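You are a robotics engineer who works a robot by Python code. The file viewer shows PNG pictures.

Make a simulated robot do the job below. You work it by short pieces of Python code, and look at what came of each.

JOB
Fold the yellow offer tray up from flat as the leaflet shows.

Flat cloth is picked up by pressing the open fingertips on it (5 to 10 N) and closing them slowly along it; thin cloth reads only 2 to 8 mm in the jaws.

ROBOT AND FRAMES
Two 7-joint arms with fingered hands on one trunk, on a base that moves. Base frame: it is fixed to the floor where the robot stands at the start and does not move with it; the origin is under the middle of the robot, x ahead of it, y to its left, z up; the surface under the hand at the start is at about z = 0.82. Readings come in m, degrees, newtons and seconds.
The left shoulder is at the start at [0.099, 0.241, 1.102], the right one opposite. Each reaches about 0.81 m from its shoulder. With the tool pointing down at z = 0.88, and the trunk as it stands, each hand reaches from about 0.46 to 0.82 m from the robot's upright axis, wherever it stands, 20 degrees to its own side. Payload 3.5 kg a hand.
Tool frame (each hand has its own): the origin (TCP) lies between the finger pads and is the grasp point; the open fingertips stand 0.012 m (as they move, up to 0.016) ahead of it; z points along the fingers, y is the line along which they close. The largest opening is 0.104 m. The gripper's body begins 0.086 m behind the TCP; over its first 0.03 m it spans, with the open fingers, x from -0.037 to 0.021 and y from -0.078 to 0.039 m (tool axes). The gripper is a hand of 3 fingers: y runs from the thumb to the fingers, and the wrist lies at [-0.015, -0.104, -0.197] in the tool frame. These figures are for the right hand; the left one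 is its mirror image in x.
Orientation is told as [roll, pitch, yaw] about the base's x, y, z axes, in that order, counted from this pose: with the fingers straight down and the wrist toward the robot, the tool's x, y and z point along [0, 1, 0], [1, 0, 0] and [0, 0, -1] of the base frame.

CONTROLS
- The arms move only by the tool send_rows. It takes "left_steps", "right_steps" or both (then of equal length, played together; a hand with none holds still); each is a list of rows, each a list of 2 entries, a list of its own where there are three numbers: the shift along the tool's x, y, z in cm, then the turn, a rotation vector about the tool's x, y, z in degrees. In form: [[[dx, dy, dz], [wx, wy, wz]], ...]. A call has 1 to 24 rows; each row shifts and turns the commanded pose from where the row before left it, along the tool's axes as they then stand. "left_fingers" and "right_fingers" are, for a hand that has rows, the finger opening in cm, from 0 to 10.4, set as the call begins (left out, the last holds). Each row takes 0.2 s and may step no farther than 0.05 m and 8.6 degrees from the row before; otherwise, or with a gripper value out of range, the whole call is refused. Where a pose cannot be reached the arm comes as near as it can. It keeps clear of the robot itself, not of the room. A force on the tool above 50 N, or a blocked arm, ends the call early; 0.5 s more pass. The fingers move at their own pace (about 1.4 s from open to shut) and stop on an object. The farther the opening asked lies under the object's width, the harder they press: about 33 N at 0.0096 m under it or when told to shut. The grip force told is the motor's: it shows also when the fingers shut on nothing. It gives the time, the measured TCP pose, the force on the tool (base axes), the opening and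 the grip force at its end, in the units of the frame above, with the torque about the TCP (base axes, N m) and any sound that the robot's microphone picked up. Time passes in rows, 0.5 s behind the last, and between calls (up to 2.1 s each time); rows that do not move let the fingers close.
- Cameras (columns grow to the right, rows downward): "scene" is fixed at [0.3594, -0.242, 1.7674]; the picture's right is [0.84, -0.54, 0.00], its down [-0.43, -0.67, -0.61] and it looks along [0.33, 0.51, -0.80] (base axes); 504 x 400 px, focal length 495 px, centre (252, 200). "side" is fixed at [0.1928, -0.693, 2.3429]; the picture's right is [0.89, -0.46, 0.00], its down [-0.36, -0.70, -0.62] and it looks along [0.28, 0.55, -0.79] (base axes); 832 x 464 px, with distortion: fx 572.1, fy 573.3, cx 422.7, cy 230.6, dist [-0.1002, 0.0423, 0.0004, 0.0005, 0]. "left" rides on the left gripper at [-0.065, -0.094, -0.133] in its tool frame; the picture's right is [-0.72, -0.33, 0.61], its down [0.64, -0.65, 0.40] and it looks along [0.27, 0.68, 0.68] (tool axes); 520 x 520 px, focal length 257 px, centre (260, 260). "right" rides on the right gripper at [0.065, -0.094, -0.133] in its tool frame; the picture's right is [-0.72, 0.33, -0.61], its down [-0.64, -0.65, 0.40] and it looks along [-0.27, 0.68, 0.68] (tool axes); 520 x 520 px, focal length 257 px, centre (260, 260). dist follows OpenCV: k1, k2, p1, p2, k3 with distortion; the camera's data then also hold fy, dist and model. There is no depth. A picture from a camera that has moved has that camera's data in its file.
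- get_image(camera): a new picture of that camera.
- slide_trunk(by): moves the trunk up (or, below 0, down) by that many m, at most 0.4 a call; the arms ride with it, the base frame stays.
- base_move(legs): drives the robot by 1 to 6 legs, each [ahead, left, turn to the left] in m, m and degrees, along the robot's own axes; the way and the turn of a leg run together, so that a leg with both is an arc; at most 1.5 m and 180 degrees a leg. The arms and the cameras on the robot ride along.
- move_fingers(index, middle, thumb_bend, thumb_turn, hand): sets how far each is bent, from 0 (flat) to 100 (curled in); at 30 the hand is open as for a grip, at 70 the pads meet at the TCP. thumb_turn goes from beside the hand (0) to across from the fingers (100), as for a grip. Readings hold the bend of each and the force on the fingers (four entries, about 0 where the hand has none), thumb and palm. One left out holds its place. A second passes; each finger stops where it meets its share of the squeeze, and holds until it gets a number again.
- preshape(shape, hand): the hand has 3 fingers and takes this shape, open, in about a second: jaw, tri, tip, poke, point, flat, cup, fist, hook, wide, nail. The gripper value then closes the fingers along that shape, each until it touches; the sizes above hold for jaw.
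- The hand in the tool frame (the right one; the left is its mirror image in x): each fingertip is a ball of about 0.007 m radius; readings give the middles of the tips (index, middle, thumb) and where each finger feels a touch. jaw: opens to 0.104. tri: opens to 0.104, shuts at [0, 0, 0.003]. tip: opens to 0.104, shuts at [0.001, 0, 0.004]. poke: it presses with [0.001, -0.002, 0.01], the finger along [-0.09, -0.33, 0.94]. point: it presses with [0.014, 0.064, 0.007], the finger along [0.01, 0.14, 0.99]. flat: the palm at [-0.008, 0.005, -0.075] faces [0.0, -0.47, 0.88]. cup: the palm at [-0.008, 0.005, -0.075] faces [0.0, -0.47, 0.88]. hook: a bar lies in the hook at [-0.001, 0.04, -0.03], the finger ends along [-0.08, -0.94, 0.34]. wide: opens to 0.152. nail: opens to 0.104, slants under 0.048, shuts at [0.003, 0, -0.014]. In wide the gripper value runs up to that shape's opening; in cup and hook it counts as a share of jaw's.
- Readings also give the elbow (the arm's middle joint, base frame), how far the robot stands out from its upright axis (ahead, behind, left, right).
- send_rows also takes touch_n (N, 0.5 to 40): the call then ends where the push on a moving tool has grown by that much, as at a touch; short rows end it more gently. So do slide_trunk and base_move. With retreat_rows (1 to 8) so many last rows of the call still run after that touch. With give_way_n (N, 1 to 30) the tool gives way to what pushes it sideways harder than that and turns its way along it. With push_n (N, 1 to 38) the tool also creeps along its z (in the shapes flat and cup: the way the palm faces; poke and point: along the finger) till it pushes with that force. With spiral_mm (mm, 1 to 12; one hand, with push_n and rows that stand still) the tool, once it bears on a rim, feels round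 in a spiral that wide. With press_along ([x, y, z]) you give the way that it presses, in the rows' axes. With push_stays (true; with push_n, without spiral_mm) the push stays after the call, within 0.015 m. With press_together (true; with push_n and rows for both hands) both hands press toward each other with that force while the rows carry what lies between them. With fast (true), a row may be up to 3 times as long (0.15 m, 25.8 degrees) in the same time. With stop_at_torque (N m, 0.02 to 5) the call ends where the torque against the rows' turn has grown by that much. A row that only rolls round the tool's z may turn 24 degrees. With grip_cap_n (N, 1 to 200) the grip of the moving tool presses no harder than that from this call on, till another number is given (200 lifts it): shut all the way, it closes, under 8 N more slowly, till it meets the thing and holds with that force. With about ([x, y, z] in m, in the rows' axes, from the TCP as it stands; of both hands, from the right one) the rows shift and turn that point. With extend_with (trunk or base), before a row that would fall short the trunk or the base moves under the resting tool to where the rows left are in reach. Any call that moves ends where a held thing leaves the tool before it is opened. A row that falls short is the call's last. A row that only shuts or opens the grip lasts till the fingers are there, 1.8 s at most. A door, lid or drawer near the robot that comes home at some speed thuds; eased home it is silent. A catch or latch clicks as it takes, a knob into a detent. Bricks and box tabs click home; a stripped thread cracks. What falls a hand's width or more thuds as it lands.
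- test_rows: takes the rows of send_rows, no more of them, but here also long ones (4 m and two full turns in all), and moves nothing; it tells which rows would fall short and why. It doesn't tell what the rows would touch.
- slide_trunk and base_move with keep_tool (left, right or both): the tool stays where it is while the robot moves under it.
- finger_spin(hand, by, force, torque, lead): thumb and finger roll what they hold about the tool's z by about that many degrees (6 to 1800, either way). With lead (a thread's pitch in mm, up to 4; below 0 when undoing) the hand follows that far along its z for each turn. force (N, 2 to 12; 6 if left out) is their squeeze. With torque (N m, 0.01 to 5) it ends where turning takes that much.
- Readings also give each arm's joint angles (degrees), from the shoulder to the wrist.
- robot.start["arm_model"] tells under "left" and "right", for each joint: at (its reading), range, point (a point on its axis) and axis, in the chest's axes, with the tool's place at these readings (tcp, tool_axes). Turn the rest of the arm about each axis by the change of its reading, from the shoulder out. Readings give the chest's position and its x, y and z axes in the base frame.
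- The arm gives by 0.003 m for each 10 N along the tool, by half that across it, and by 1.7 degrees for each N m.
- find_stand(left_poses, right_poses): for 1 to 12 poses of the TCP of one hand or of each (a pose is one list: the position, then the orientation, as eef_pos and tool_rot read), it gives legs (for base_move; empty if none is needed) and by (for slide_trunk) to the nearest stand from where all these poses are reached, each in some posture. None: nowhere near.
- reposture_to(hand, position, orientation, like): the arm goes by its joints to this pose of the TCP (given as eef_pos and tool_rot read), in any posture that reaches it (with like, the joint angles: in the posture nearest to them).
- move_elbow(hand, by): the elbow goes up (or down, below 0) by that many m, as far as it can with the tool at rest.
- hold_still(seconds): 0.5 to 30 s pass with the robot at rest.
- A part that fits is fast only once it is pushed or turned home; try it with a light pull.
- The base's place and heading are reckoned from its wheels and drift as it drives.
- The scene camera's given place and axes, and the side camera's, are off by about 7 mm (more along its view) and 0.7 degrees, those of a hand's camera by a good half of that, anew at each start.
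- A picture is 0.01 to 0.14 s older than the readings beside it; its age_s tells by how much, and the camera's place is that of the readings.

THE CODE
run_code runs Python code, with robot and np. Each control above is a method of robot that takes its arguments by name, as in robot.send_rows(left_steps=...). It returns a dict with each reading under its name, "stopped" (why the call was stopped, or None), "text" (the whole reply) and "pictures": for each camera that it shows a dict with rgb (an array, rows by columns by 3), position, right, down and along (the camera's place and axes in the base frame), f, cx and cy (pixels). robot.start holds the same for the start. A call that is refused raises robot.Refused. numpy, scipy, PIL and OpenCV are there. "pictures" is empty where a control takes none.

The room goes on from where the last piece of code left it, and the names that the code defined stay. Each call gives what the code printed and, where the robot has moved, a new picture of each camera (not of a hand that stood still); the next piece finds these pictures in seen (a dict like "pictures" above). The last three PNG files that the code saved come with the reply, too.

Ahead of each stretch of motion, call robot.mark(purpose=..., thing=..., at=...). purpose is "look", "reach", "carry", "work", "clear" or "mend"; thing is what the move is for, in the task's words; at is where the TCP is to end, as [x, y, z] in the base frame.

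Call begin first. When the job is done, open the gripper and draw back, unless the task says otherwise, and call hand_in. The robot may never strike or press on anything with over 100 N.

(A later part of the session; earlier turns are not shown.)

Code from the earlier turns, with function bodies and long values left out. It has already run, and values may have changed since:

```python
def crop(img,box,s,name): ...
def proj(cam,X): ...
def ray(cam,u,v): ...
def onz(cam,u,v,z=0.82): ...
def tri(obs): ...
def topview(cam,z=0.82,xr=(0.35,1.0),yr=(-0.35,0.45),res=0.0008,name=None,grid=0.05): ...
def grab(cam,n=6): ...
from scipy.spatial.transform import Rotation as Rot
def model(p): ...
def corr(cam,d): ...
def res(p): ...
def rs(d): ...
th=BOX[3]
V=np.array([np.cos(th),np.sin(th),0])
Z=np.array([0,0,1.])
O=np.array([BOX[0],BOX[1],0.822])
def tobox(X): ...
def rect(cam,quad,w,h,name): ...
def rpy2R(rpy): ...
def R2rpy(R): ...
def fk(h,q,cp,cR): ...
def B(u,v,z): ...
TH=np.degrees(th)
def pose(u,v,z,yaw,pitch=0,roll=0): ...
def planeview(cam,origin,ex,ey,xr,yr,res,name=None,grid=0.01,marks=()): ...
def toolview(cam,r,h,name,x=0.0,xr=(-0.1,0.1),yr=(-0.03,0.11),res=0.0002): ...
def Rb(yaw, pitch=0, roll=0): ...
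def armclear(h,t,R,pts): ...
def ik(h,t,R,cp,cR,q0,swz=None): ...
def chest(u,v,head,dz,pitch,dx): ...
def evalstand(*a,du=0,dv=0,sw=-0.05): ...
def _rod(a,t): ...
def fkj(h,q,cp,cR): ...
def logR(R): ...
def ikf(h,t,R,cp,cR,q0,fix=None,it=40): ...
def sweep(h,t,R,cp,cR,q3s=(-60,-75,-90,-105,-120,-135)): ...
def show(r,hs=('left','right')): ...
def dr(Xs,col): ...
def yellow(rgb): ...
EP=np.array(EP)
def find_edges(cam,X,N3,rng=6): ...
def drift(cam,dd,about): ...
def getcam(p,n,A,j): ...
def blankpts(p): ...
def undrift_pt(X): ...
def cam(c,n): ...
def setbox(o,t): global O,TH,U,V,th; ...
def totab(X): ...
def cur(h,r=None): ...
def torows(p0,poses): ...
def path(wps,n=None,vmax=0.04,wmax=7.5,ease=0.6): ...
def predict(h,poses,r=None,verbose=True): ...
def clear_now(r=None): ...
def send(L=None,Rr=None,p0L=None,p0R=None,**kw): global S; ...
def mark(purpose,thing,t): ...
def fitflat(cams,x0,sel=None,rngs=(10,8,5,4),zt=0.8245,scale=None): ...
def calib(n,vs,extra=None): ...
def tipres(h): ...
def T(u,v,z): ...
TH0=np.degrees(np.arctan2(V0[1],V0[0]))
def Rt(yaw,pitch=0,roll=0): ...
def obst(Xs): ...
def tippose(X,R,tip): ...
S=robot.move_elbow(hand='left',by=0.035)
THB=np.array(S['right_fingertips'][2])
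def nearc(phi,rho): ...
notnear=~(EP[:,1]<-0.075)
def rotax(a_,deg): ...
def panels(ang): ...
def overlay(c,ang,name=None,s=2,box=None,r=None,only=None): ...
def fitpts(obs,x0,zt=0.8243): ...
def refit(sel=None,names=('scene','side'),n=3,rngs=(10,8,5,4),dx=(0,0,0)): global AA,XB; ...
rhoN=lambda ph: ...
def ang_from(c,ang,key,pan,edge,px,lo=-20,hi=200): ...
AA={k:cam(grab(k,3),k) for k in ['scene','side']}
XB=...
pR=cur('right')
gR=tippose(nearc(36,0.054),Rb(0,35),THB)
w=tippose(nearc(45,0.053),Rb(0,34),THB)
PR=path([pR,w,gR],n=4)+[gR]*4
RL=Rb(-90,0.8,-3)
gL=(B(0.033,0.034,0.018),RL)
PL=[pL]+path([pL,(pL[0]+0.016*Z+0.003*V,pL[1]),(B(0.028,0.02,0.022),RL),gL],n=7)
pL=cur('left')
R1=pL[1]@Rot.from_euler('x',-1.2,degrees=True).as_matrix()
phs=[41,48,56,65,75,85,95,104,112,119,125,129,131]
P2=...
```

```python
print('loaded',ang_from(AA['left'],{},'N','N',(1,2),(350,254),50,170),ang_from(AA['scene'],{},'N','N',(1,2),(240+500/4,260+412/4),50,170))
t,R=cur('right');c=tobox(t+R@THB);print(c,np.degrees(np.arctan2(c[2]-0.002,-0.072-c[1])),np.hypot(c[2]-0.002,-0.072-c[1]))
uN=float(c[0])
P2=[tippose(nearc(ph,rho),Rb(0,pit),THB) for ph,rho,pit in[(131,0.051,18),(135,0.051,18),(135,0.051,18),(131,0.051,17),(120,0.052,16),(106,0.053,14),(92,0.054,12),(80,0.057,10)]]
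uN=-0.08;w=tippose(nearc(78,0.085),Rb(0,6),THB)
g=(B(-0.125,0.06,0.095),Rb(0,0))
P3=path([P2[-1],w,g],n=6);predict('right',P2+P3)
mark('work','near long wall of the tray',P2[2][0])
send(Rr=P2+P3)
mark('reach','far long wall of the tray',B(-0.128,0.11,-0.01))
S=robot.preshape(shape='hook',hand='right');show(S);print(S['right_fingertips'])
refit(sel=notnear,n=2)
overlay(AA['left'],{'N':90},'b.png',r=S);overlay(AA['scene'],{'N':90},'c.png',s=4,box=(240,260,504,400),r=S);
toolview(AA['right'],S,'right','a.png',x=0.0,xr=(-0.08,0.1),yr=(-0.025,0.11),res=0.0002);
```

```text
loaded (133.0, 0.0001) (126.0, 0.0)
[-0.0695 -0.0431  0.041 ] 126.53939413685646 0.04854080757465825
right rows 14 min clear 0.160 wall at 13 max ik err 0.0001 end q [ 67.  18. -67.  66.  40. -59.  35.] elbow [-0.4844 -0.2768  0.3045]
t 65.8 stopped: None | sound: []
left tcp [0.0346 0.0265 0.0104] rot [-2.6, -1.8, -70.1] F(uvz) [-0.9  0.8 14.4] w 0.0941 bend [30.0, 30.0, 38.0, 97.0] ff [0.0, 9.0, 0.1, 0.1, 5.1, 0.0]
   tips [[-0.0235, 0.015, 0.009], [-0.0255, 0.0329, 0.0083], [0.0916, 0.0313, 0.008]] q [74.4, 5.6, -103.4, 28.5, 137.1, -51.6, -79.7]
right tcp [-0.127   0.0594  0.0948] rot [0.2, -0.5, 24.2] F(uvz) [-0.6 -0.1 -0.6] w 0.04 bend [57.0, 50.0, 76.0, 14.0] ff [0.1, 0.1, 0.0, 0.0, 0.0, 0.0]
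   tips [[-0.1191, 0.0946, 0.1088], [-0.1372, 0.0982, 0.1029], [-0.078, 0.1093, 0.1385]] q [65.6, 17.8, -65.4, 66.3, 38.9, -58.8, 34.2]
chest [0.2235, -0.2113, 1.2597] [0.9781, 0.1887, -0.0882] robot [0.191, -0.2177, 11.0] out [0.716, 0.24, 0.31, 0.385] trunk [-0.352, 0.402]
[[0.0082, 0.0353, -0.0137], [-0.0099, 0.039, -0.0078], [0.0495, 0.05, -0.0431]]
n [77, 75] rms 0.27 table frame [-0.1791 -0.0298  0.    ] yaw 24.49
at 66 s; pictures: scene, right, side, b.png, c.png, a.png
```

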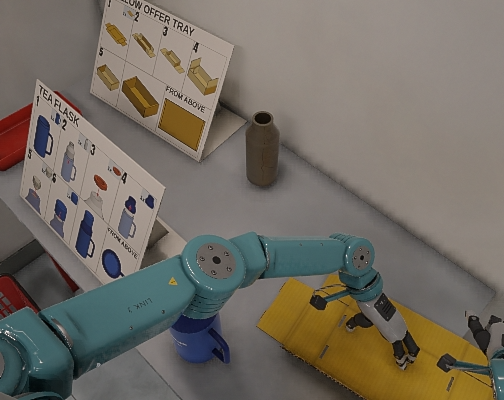

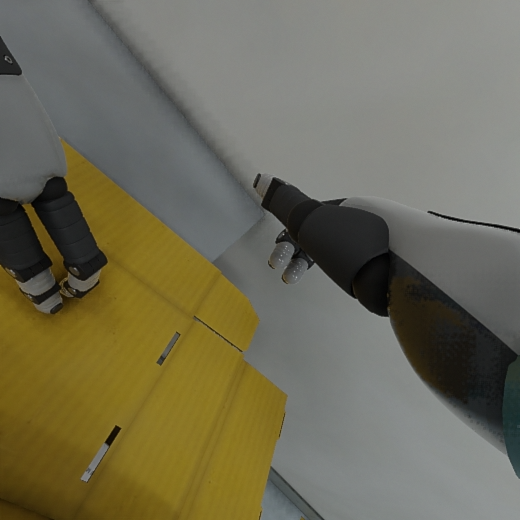

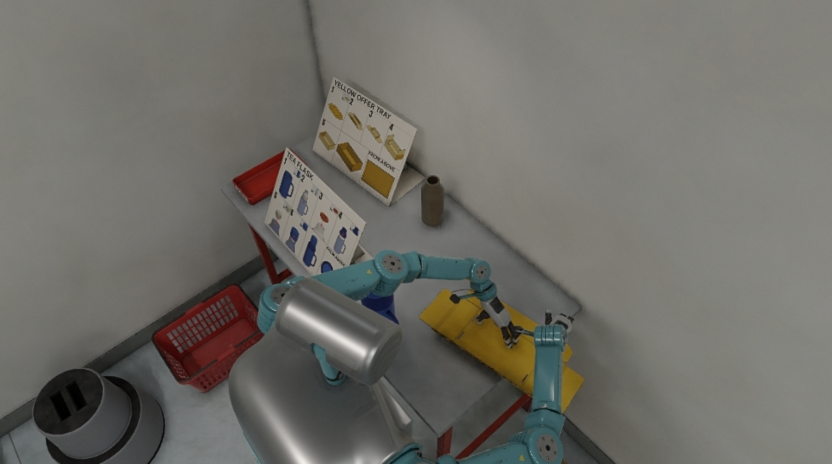

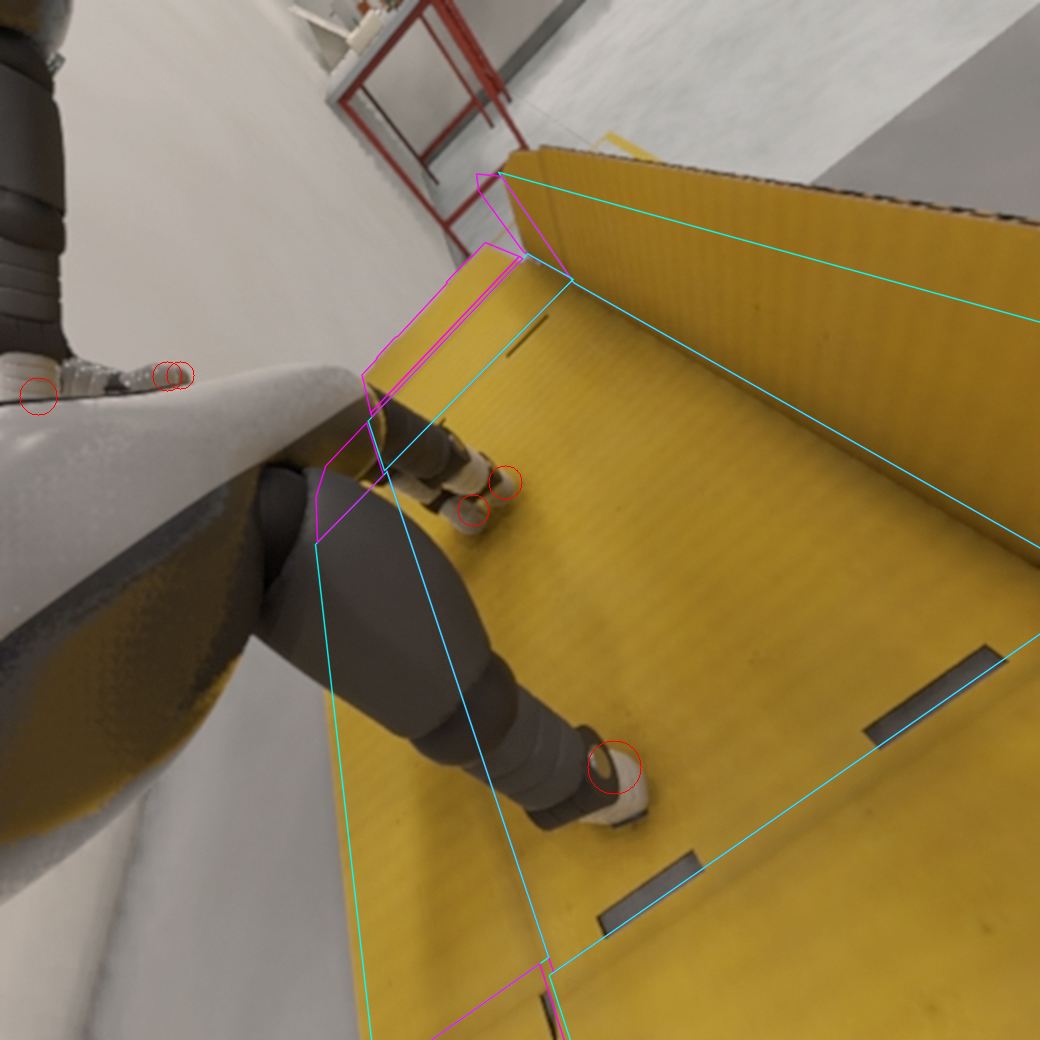

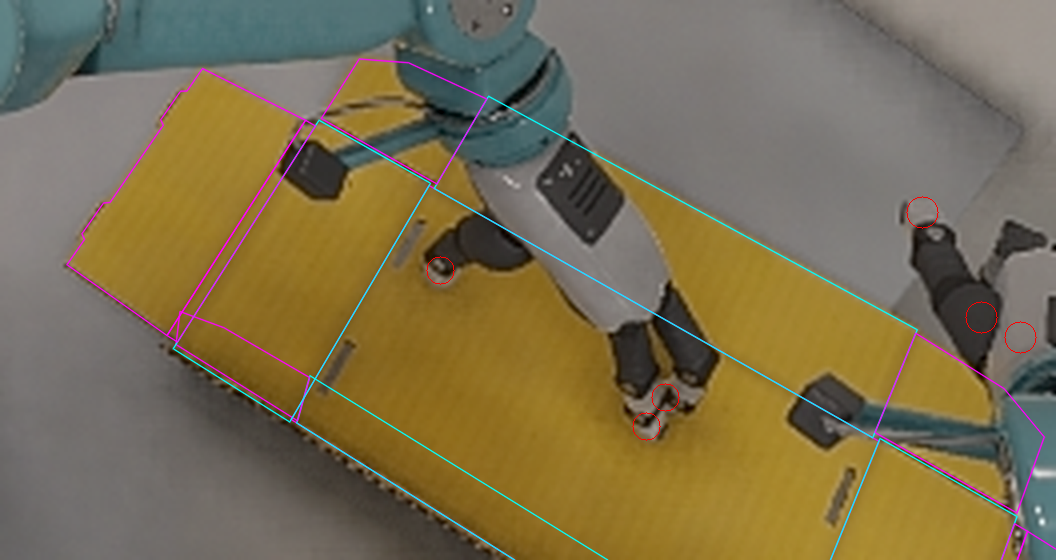

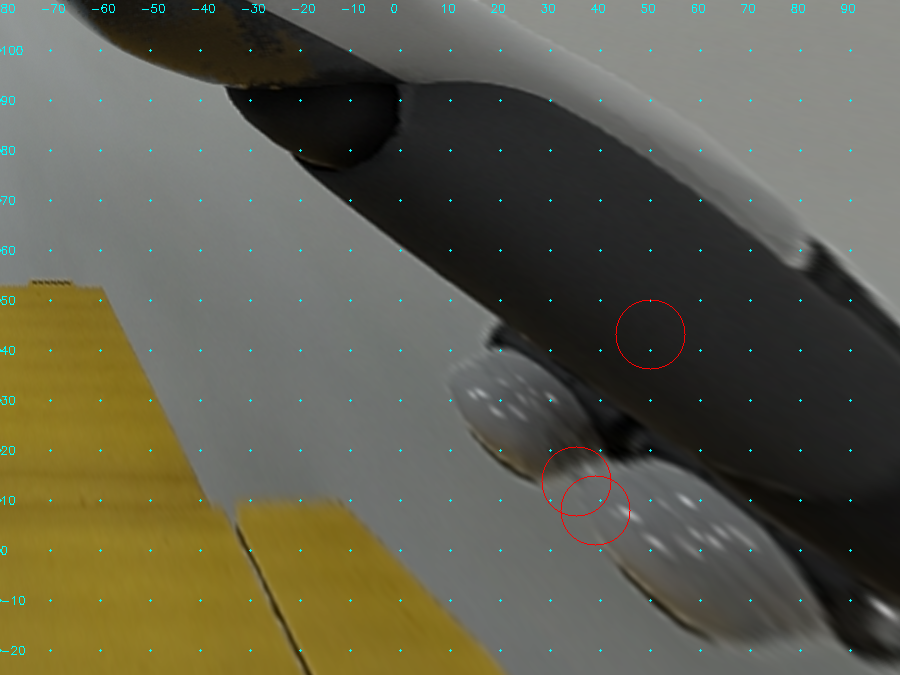

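```python
print('rest',ang_from(AA['left'],{},'N','N',(1,2),(400,93),30,170),ang_from(AA['left'],{},'N','N',(1,2),(500,110.5),30,170),ang_from(AA['scene'],{},'N','N',(1,2),(240+400/4,260+497/4),30,170))
overlay(AA['side'],{'N':73},'a.png',s=6,box=(405,280,595,430),only=['N','NL','NR']);
overlay(AA['left'],{'N':73},'b.png',s=4,box=(230,50,520,300),only=['N','NL','NR']);
crop(AA['left']['rgb'],(0,100,150,260),6,'c.png')
```

```text
rest (74.5, 0.0) (75.75, 0.0001) (67.75, 0.0001)
at 66 s; pictures: a.png, b.png, c.png
```

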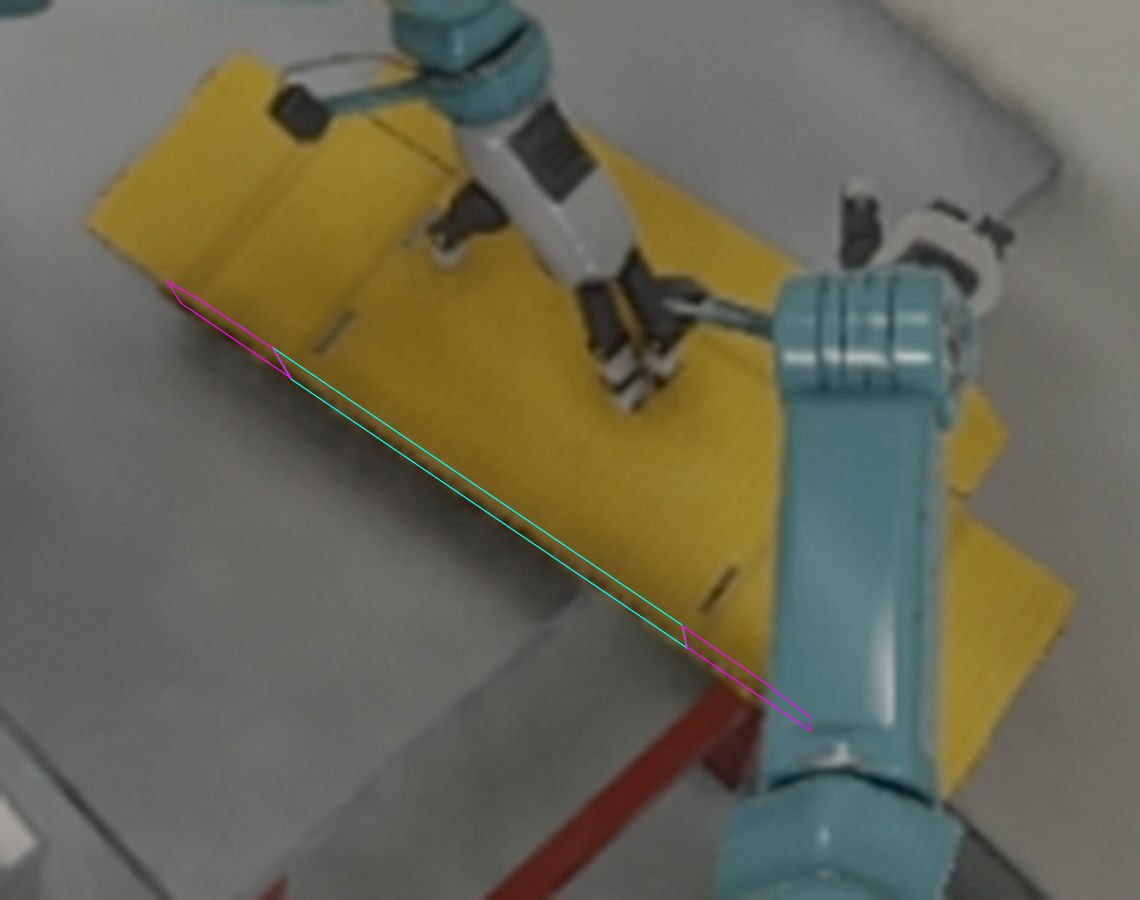

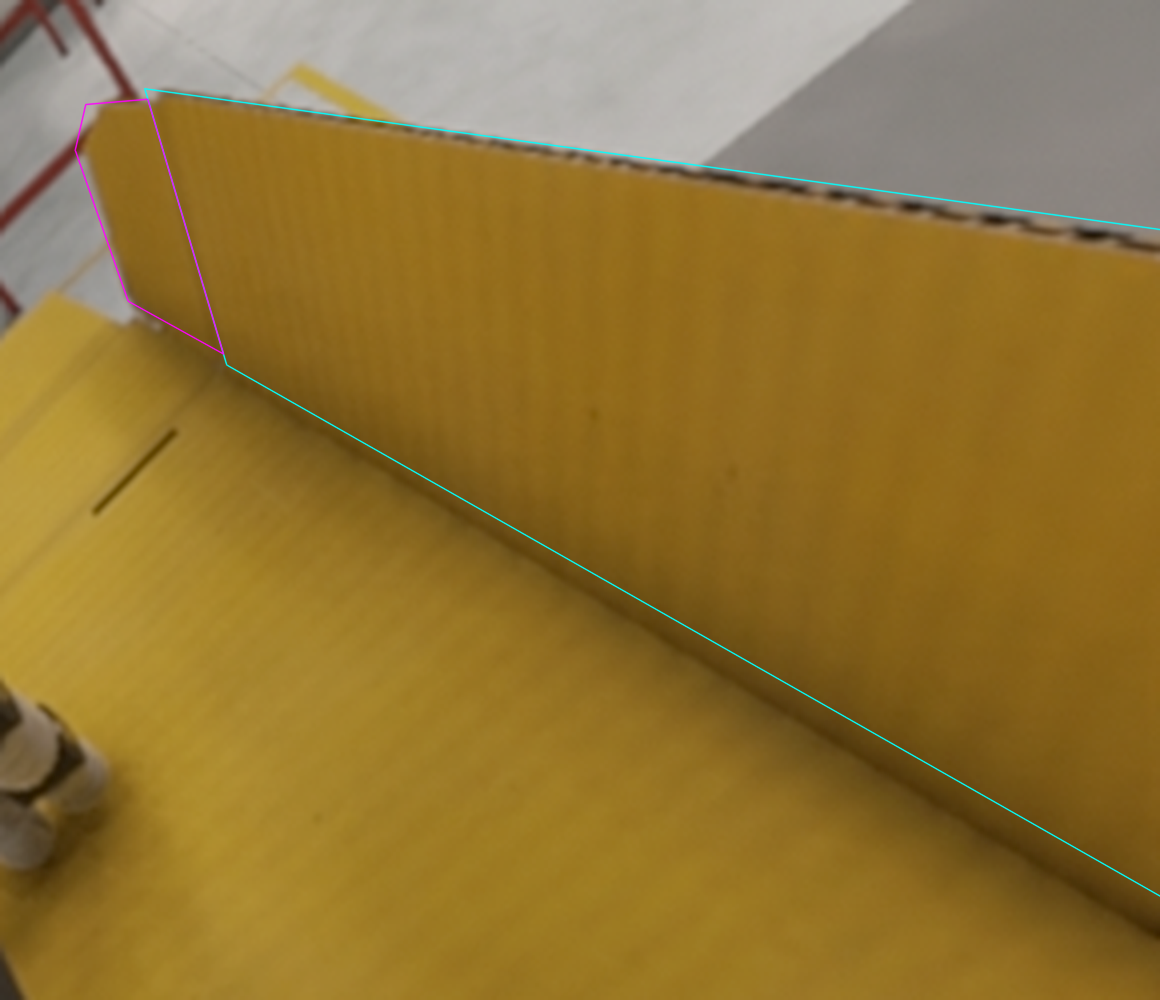

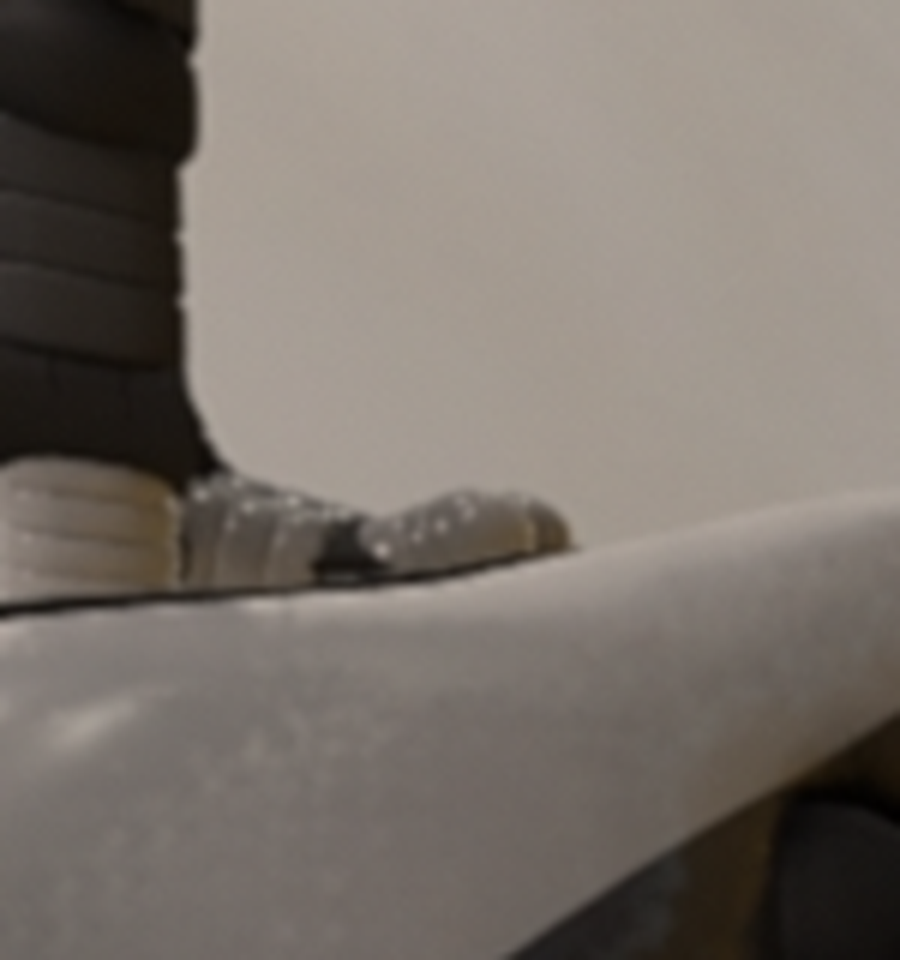

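```python
IDX=np.array(S['right_fingertips'][0]);RF=Rb(0,0);uF=-0.120
def farc(phi,rho): a_=np.radians(phi);return B(uF,0.072+rho*np.cos(a_),0.002+rho*np.sin(a_))
# table edge seen by the right camera
print('table edge',tobox(onz(AA['right'],214,261,0.822)),tobox(onz(AA['right'],262,216,0.822)),'far edge',tobox(onz(AA['right'],150,203,0.8243)),tobox(onz(AA['right'],221,271,0.8243)))
pR=cur('right')
W=[pR,tippose(B(-0.124,0.146,0.035),RF,IDX),tippose(B(-0.124,0.149,0.0),RF,IDX),tippose(B(-0.123,0.143,-0.012),RF,IDX),tippose(farc(-16,0.050),RF,IDX)]
P1=path(W,n=11);P2=[tippose(farc(ph,0.049),RF,IDX) for ph in(-13,-8,-2,5,13,21,29,35)]
predict('right',P1+P2);print(robot.test_rows(right_steps=torows(pR,P1+P2))['text'])
print([list(totab(p_[0]+RF@IDX)) for p_ in P1[5:]])
```

```text
table edge [-0.1019  0.1438  0.    ] [-0.123   0.2663  0.    ] far edge [-0.0127  0.1463  0.0023] [-0.1143  0.1374  0.0023]
right rows 19 min clear 0.107 wall at 7 max ik err 0.0324 end q [  83.    7. -125.   44.   78.  -25.   46.] elbow [-0.4292 -0.2459  0.3576]
right hand would fall short: row 6, 7, 8 (row 6: the arm is stretched; short by 0.014 m and 0.0 degrees; another posture of the arm reaches the last pose; with extend_with the robot looks for a place from which the rows are in reach)
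right fingertips at the last pose, as now bent (base frame): [[0.88, -0.169, 0.853], [0.891, -0.184, 0.848], [0.877, -0.125, 0.879]]
[[-0.2732, 0.1371, 0.0341], [-0.2728, 0.1392, 0.0151], [-0.2727, 0.1398, -0.0018], [-0.2729, 0.1324, -0.012], [-0.2735, 0.1225, -0.012], [-0.2742, 0.1107, -0.0118]]
at 68 s; pictures: scene, side
```

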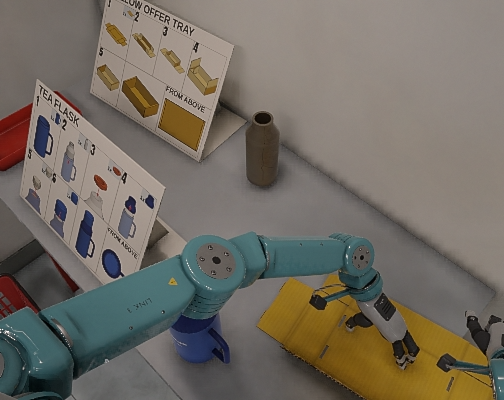

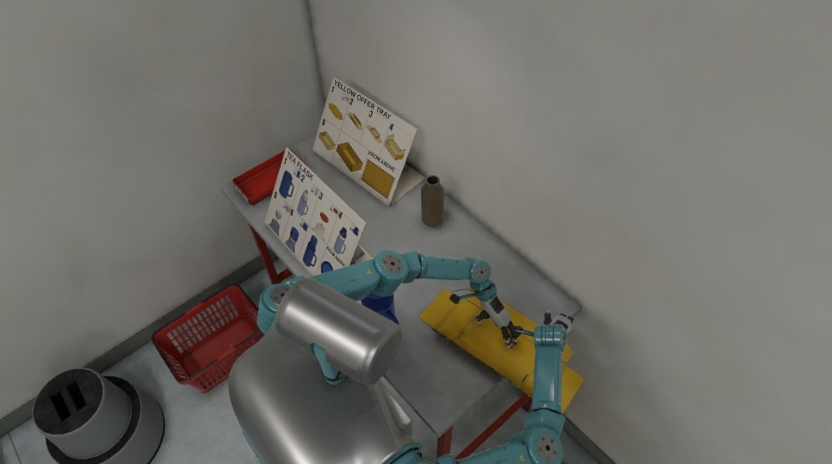

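```python
def inframe(o,t,u,v,z,yaw,pitch=0,roll=0):
    Uu=np.array([-np.sin(t),np.cos(t),0]);Vv=np.array([np.cos(t),np.sin(t),0])
    return (o+u*Uu+v*Vv+z*Z,Rb(yaw+np.degrees(t)-TH,pitch,roll))
On=T(-0.186,-0.062,0);tn=np.radians(TH0-3)
pL=cur('left')
w0=(pL[0]+0.008*Z,pL[1]);w1=inframe(O,th,0.03,-0.055,0.019,-88,0,0);w2=inframe(On,tn,0.03,-0.0615,0.019,-86.6,0,0);w3=inframe(On,tn,0.033,0.034,0.018,-90,1.5,-2)
PL=path([pL,w0,w1,w2],vmax=0.018)+path([w2,w3],vmax=0.03)
cp=np.array(S['chest position']);cR=np.array(S['chest axes']).T
for q3 in(-103,-118,-130):
    q,e,pts=ikf('left',*pL,cp,cR,S['left_joint angles'][:2]+[q3]+S['left_joint angles'][3:],fix=2)
    r=dict(S);r['left_joint angles']=q;print(q3,np.round(q),round(e,4),totab(pts[3]));o=predict('left',PL,r);print([round(a_[0],3) for a_ in o])
for nm,w in(('w2',w2),('w3',w3)):
    for o_ in sweep('left',*w,cp,cR,(-105,-120,-130,-140)): print(nm,o_)
```

```text
-103 [  74.    5. -103.   29.  136.  -51.  -79.] 0.0001 [ 0.0648 -0.2345  0.3217]
left rows 14 min clear 0.023 flask at 0 max ik err 0.0002 end q [  75.    4. -102.   29.  135.  -56.  -84.] elbow [ 0.0547 -0.2338  0.3251]
[0.023, 0.023, 0.025, 0.028, 0.032, 0.04, 0.042, 0.036, 0.032, 0.028, 0.028, 0.024, 0.024, 0.027]
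-118 [  78.    4. -118.   29.  153.  -49.  -83.] 0.0001 [ 0.0613 -0.2306  0.3323]
left rows 14 min clear 0.035 flask at 0 max ik err 0.0002 end q [  78.    3. -116.   29.  150.  -54.  -88.] elbow [ 0.0512 -0.2306  0.3345]
[0.035, 0.037, 0.042, 0.045, 0.051, 0.055, 0.057, 0.053, 0.049, 0.046, 0.045, 0.043, 0.04, 0.037]
-130 [  82.    4. -130.   35.  164.  -44.  -83.] 0.008 [ 0.0629 -0.2246  0.3504]
left rows 14 min clear 0.042 flask at 0 max ik err 0.0002 end q [  80.    2. -125.   29.  160.  -53.  -90.] elbow [ 0.0481 -0.2287  0.3406]
[0.042, 0.045, 0.051, 0.055, 0.061, 0.062, 0.063, 0.059, 0.056, 0.054, 0.054, 0.054, 0.051, 0.044]
w2 (0.003, 'flask', array([  77,   25, -105,   81,  103,  -34,  -44]), array([ 0.38, -0.14,  0.34]))
w2 (0.026, 'flask', array([  86,   21, -120,   81,  120,  -25,  -51]), array([ 0.36, -0.13,  0.37]))
w2 (0.043, 'flask', array([  91,   17, -130,   81,  138,  -20,  -63]), array([ 0.34, -0.13,  0.4 ]))
w3 (0.029, 'flask', array([  75,    4, -105,   29,  138,  -56,  -85]), array([ 0.27, -0.16,  0.33]))
w3 (0.04, 'flask', array([  79,    2, -120,   29,  155,  -54,  -89]), array([ 0.26, -0.15,  0.34]))
at 68 s; pictures: none, as the robot has not moved
```

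```python
def cmd(h,r=None):
    r=r or S;t,R=cur(h,r);F=np.array(r[h+'_contact_force']);M=np.array(r[h+'_wrist_torque'])
    if np.linalg.norm(F)<2.0: return t,R
    d=R@(np.array([0.00015,0.00015,0.0003])*(R.T@F))
    return t-d,Rot.from_rotvec(-np.radians(1.7)*M).as_matrix()@R
mark('mend','yellow offer tray',w2[0])
S=robot.move_elbow(hand='left',by=0.014);show(S,['left']);clear_now()
pL=cmd('left');pm=cur('left')
w0=(pm[0]+0.008*Z,pm[1])
PL=path([pL,w0,w1,w2],vmax=0.018);predict('left',PL)
send(L=PL,p0L=pL);show(S,['left']);clear_now()
AA={k:cam(grab(k,2),k) for k in ['scene','side']}
XB=fitflat([AA['scene'],AA['side']],np.r_[On[:2],tn],sel=notnear,rngs=(12,10,8,5,4))
```

```text
t 68.9 stopped: None | sound: []
left tcp [0.0345 0.0276 0.0106] rot [-2.6, -1.7, -70.1] F(uvz) [-0.5  0.9 16.2] w 0.0929 bend [30.0, 31.0, 38.0, 97.0] ff [0.0, 8.7, 0.0, 0.0, 6.5, 0.0]
   tips [[-0.0236, 0.0161, 0.009], [-0.0235, 0.0334, 0.0089], [0.0924, 0.0315, 0.0085]] q [77.3, 4.1, -117.1, 28.0, 152.8, -49.8, -83.5]
chest [0.2235, -0.2117, 1.2599] [0.9781, 0.1886, -0.0881] robot [0.191, -0.2177, 11.0] out [0.716, 0.24, 0.31, 0.385] trunk [-0.352, 0.402]
left clear {'flask': 0.03} elbow [ 0.0596 -0.2311  0.33  ]
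right clear {} elbow [-0.4862 -0.2802  0.2988]
left rows 10 min clear 0.033 flask at 0 max ik err 0.0001 end q [  92.   17. -132.   81.  143.  -19.  -66.] elbow [ 0.1292 -0.2186  0.402 ]
t 71.3 stopped: None | sound: []
left tcp [ 0.0473 -0.0875  0.0175] rot [-0.3, 0.3, -76.4] F(uvz) [ 0.1 -1.2  0. ] w 0.0979 bend [30.0, 30.0, 34.0, 97.0] ff [0.3, 0.1, 0.0, 0.0, 0.0, 0.1]
   tips [[-0.0092, -0.1051, 0.0136], [-0.0124, -0.0889, 0.0133], [0.1055, -0.0764, 0.0157]] q [88.8, 20.0, -125.3, 81.5, 128.1, -22.6, -56.0]
chest [0.2258, -0.2121, 1.2572] [0.9779, 0.1886, -0.0897] robot [0.191, -0.2177, 11.0] out [0.717, 0.24, 0.398, 0.385] trunk [-0.352, 0.402]
left clear {'flask': 0.033} elbow [ 0.1431 -0.223   0.3843]
right clear {} elbow [-0.4852 -0.2758  0.3026]
n [70, 58] rms 0.32 table frame [-0.1802 -0.0651  0.    ] yaw 17.39
at 71 s; pictures: scene, left, side
```

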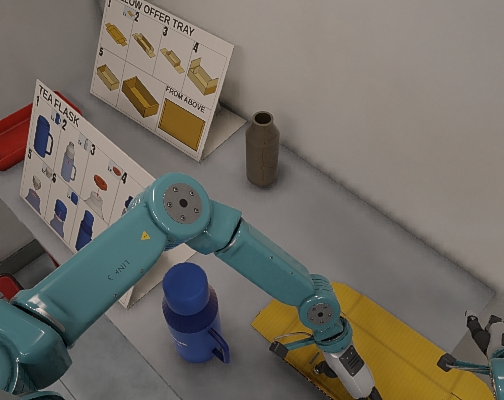

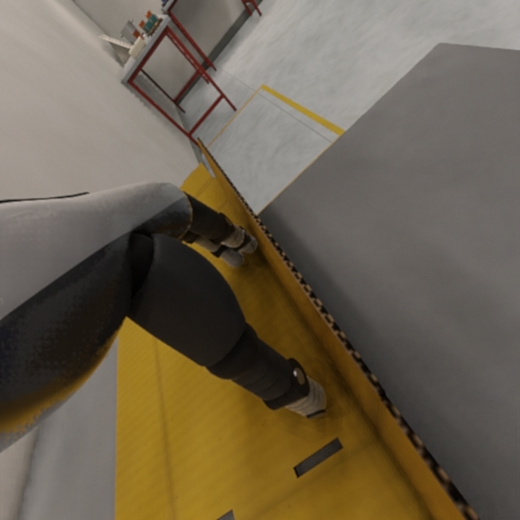

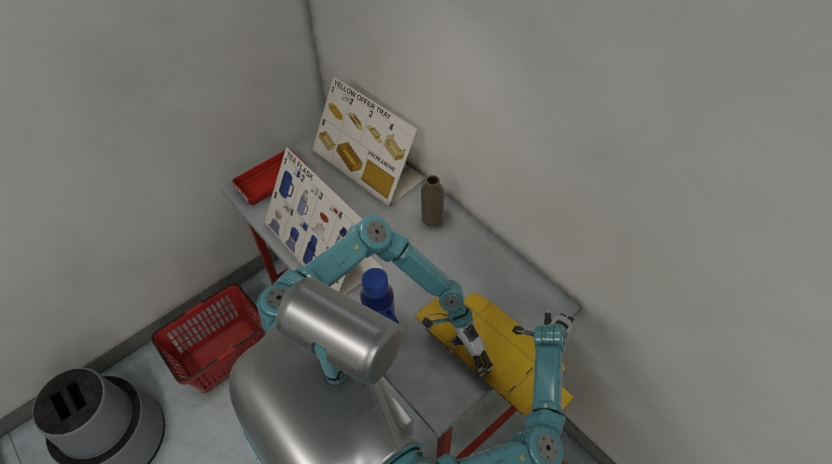

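```python
setbox([XB[0],XB[1],0.822],XB[2])
pL=cur('left');pR=cur('right')
gL=(B(0.035,0.027,0.016),Rb(-86,1.5,-2))
PL=path([pL,(B(0.034,-0.01,0.02),Rb(-88,1,-1)),gL],n=6);predict('left',PL)
RF=Rb(0,6);uF=-0.105
gR=tippose(B(-0.106,0.146,0.03),RF,IDX);PR=path([pR,gR],n=6)
W=[gR,tippose(B(-0.106,0.148,0.0),RF,IDX),tippose(B(-0.106,0.142,-0.011),RF,IDX),tippose(B(uF,0.1265,-0.0115),RF,IDX)]
print(robot.test_rows(right_steps=torows(pR,PR+path(W,n=7)))['text'])
mark('reach','far long wall of the tray',W[-1][0])
send(L=PL,Rr=PR);show(S);clear_now()
pL=cur('left')
send(L=[(pL[0]-0.003*Z,pL[1]),(pL[0]-0.005*Z,pL[1])]+[(pL[0]-0.006*Z,pL[1])]*3,push_n=17,push_stays=True);show(S,['left']);clear_now()
refit(sel=notnear,n=2)
print('far edge by right cam');overlay(AA['right'],{'N':72},'a.png',r=S);
```

```text
left rows 6 min clear 0.028 flask at 5 max ik err 0.0000 end q [  81.   16. -113.   56.  136.  -36.  -66.] elbow [ 0.1179 -0.2252  0.3482]
every row is in reach
right fingertips at the last pose, as now bent (base frame): [[0.844, -0.18, 0.813], [0.854, -0.196, 0.808], [0.844, -0.137, 0.84]]
t 73.0 stopped: None | sound: []
left tcp [0.0346 0.0267 0.0157] rot [-2.3, -1.7, -68.6] F(uvz) [ 0.1  0.8 -0.5] w 0.0979 bend [30.0, 30.0, 34.0, 97.0] ff [0.0, 0.0, 0.1, 0.0, 0.0, 0.0]
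   tips [[-0.0246, 0.0241, 0.0141], [-0.0235, 0.0406, 0.0133], [0.0937, 0.0224, 0.0118]] q [79.4, 15.5, -110.8, 54.6, 133.7, -37.5, -66.0]
right tcp [-0.1143  0.1112  0.0122] rot [0.0, -5.8, 17.3] F(uvz) [0.5 0.9 0.3] w 0.04 bend [59.0, 53.0, 77.0, 14.0] ff [0.0, 0.1, 0.1, 0.1, 0.1, 0.1]
   tips [[-0.1069, 0.1425, 0.0306], [-0.1245, 0.1471, 0.0266], [-0.0653, 0.1544, 0.0587]] q [57.4, 13.9, -67.9, 59.7, 21.3, -48.2, 49.8]
chest [0.2258, -0.212, 1.2573] [0.9779, 0.1886, -0.0897] robot [0.191, -0.2177, 11.0] out [0.71, 0.24, 0.371, 0.363] trunk [-0.352, 0.402]
left clear {'flask': 0.024} elbow [ 0.1157 -0.225   0.3442]
right clear {} elbow [-0.4612 -0.2959  0.2586]
t 74.5 stopped: None | sound: []
left tcp [0.033  0.029  0.0108] rot [-1.6, -2.3, -68.6] F(uvz) [ 4.1 -3.  18. ] w 0.0984 bend [30.0, 31.0, 34.0, 97.0] ff [0.0, 11.3, 0.1, 0.1, 7.2, 0.0]
   tips [[-0.0262, 0.0264, 0.0097], [-0.0241, 0.044, 0.0087], [0.0927, 0.0235, 0.0074]] q [77.8, 14.9, -109.2, 52.6, 133.4, -37.8, -67.8]
chest [0.2222, -0.2114, 1.2584] [0.9781, 0.1887, -0.0879] robot [0.191, -0.2177, 11.0] out [0.709, 0.24, 0.367, 0.363] trunk [-0.352, 0.402]
left clear {'flask': 0.018} elbow [ 0.1131 -0.2332  0.3363]
right clear {} elbow [-0.4612 -0.2959  0.2586]
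n [70, 98] rms 0.23 table frame [-0.1805 -0.0653  0.    ] yaw 17.36
far edge by right cam
at 74 s; pictures: scene, right, left, side, a.png
```

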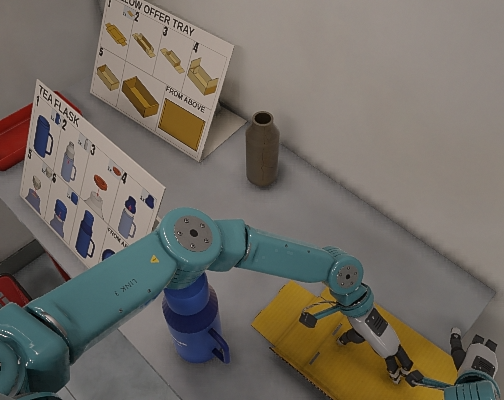

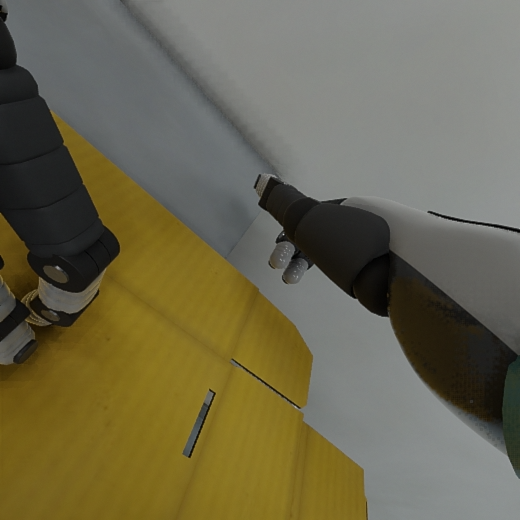

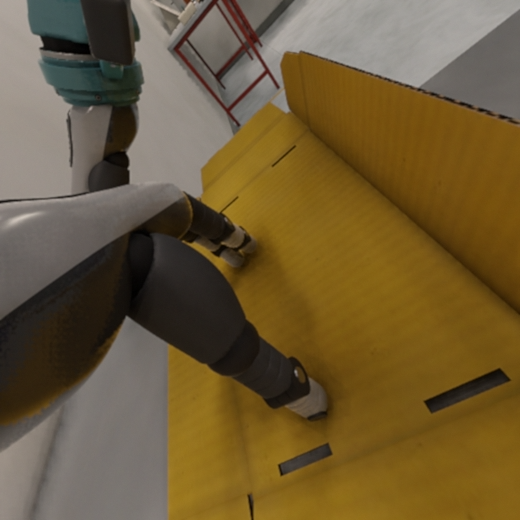

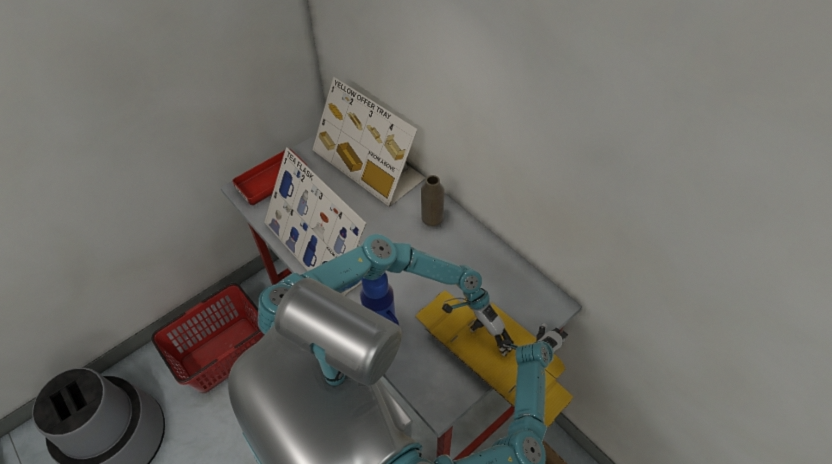

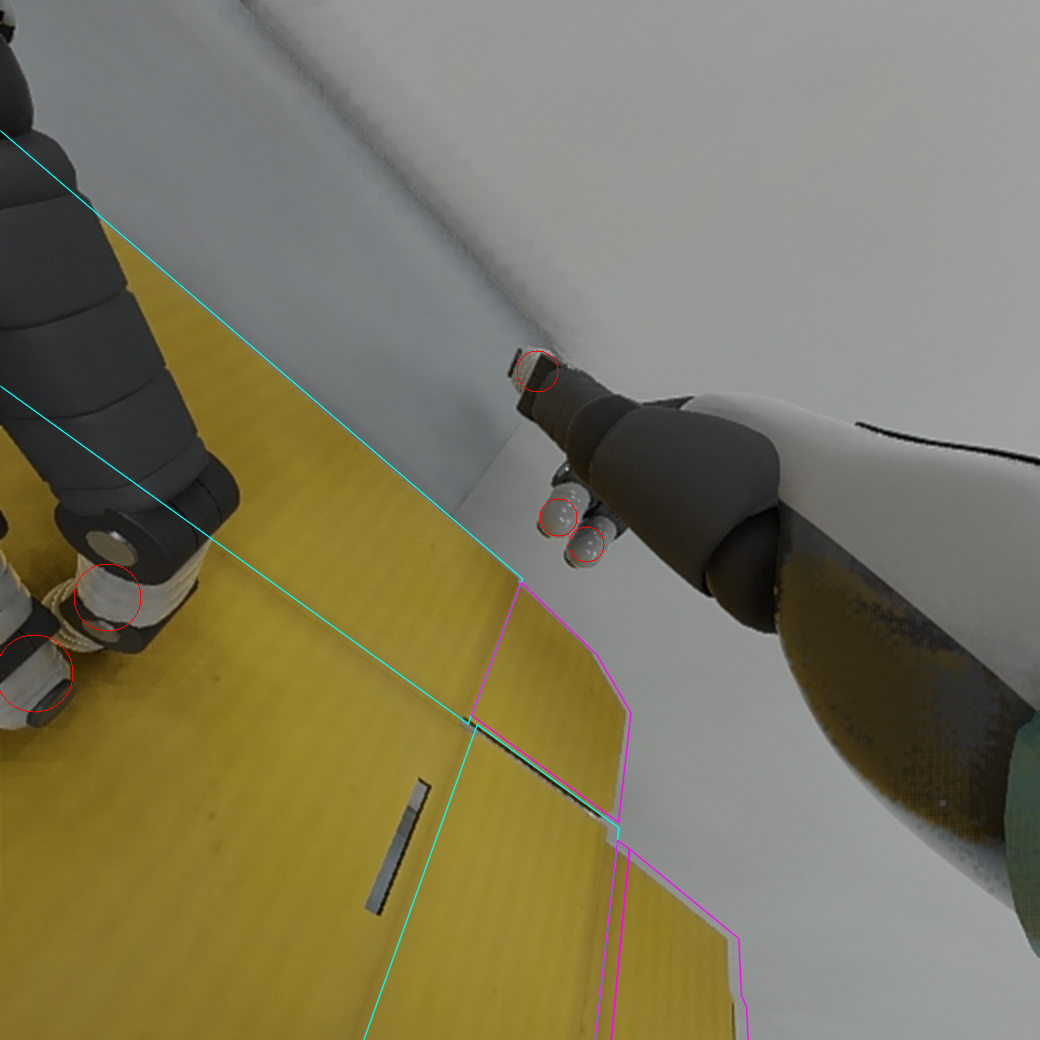

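```python
IDX=np.array(S['right_fingertips'][0]);print(S['right_fingertips'])
RF=Rb(10,5);uF=-0.106
pR=cur('right')
W=[pR,tippose(B(-0.108,0.147,0.012),RF,IDX),tippose(B(-0.108,0.147,-0.003),RF,IDX),tippose(B(-0.107,0.140,-0.0115),RF,IDX),tippose(B(uF,0.1262,-0.012),RF,IDX)]
P1=path(W,n=9)
rhoF=lambda ph:np.interp(ph,[-14,0,35,60,170],[0.0555,0.054,0.052,0.050,0.050])
P2=[tippose(farc(ph,rhoF(ph)),RF,IDX) for ph in(-11,-6,0,7,15,23,30,35)]
print(robot.test_rows(right_steps=torows(pR,P1+P2))['text'])
mark('work','far long wall of the tray',P2[-1][0])
send(Rr=P1+P2);show(S);print(S.get('right_touch'),S['right_fingertips'])
```

```text
[[0.0075, 0.033, -0.0151], [-0.0101, 0.0372, -0.0107], [0.0491, 0.0476, -0.0419]]
every row is in reach
right fingertips at the last pose, as now bent (base frame): [[0.838, -0.184, 0.855], [0.851, -0.198, 0.851], [0.831, -0.142, 0.882]]
t 78.5 stopped: None | sound: []
left tcp [0.032  0.0281 0.0109] rot [-1.6, -2.1, -68.5] F(uvz) [ 1.6 -2.4 16.3] w 0.0961 bend [30.0, 30.0, 38.0, 97.0] ff [0.0, 8.7, 0.0, 0.1, 7.3, 0.0]
   tips [[-0.0272, 0.0257, 0.0096], [-0.0276, 0.0438, 0.0093], [0.0918, 0.024, 0.0075]] q [78.0, 14.8, -109.4, 52.7, 133.2, -37.7, -67.3]
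right tcp [-0.1213  0.0853  0.0132] rot [-0.3, -4.6, 27.4] F(uvz) [-0.7  1.5 -6.3] w 0.04 bend [59.0, 53.0, 77.0, 14.0] ff [5.6, 0.0, 0.0, 0.1, 0.0, 0.0]
   tips [[-0.1083, 0.1152, 0.0309], [-0.1248, 0.1227, 0.0269], [-0.065, 0.1201, 0.0585]] q [57.1, 20.9, -70.2, 67.8, 30.4, -45.3, 39.1]
chest [0.2231, -0.2121, 1.2583] [0.978, 0.1886, -0.0888] robot [0.191, -0.2177, 11.0] out [0.688, 0.24, 0.366, 0.398] trunk [-0.352, 0.402]
[[0.0077, 0.0307, -0.0194], None, None] [[0.0075, 0.033, -0.0151], [-0.0101, 0.0372, -0.0107], [0.0491, 0.0476, -0.0419]]
at 78 s; pictures: scene, right, side
```

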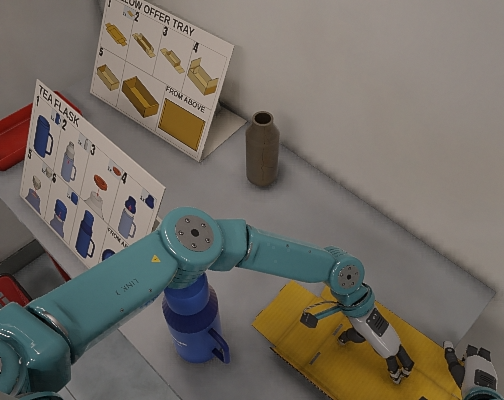

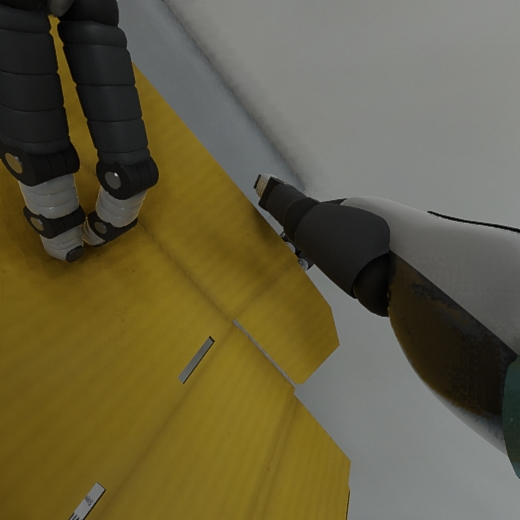

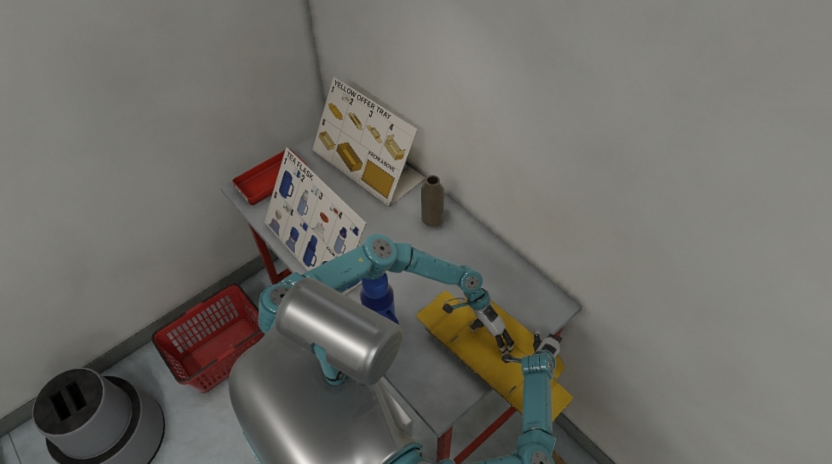

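```python
P2=[tippose(farc(ph,rhoF(ph)),RF,IDX) for ph in(40,47,55,64,72,79,83)]
mark('work','far long wall of the tray',P2[-1][0])
send(Rr=P2,p0R=cmd('right'));show(S);print(S.get('right_touch'))
nowall=np.abs(EP[:,1])<0.075
refit(sel=nowall,n=2)
overlay(AA['right'],{'N':72,'F':90},'a.png',r=S);overlay(AA['scene'],{'N':72,'F':90},'c.png',s=4,box=(240,260,504,400),r=S);
```

```text
t 80.2 stopped: None | sound: []
left tcp [0.033  0.0281 0.0108] rot [-1.8, -2.1, -68.7] F(uvz) [ 0.5 -3.9 16.6] w 0.0961 bend [30.0, 30.0, 37.0, 97.0] ff [0.1, 8.5, 0.0, 0.1, 8.1, 0.1]
   tips [[-0.0262, 0.0255, 0.0096], [-0.0252, 0.0413, 0.009], [0.0928, 0.0242, 0.0074]] q [77.9, 14.7, -109.3, 52.6, 133.3, -37.9, -67.6]
right tcp [-0.12    0.0507  0.0351] rot [-0.1, -5.0, 27.1] F(uvz) [-0.8  4.  -3.9] w 0.0397 bend [59.0, 53.0, 77.0, 14.0] ff [4.2, 0.1, 0.0, 0.0, 0.1, 0.0]
   tips [[-0.1063, 0.0812, 0.0554], [-0.1238, 0.088, 0.049], [-0.0641, 0.0855, 0.0809]] q [54.3, 27.1, -68.8, 83.0, 26.4, -52.6, 44.8]
chest [0.223, -0.2122, 1.2584] [0.978, 0.1887, -0.0887] robot [0.191, -0.2177, 11.0] out [0.653, 0.24, 0.366, 0.429] trunk [-0.352, 0.402]
[[0.0087, 0.0284, -0.0179], None, None]
n [32, 55] rms 0.14 table frame [-0.1814 -0.0676  0.    ] yaw 16.14
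at 80 s; pictures: scene, right, side, a.png, c.png
```

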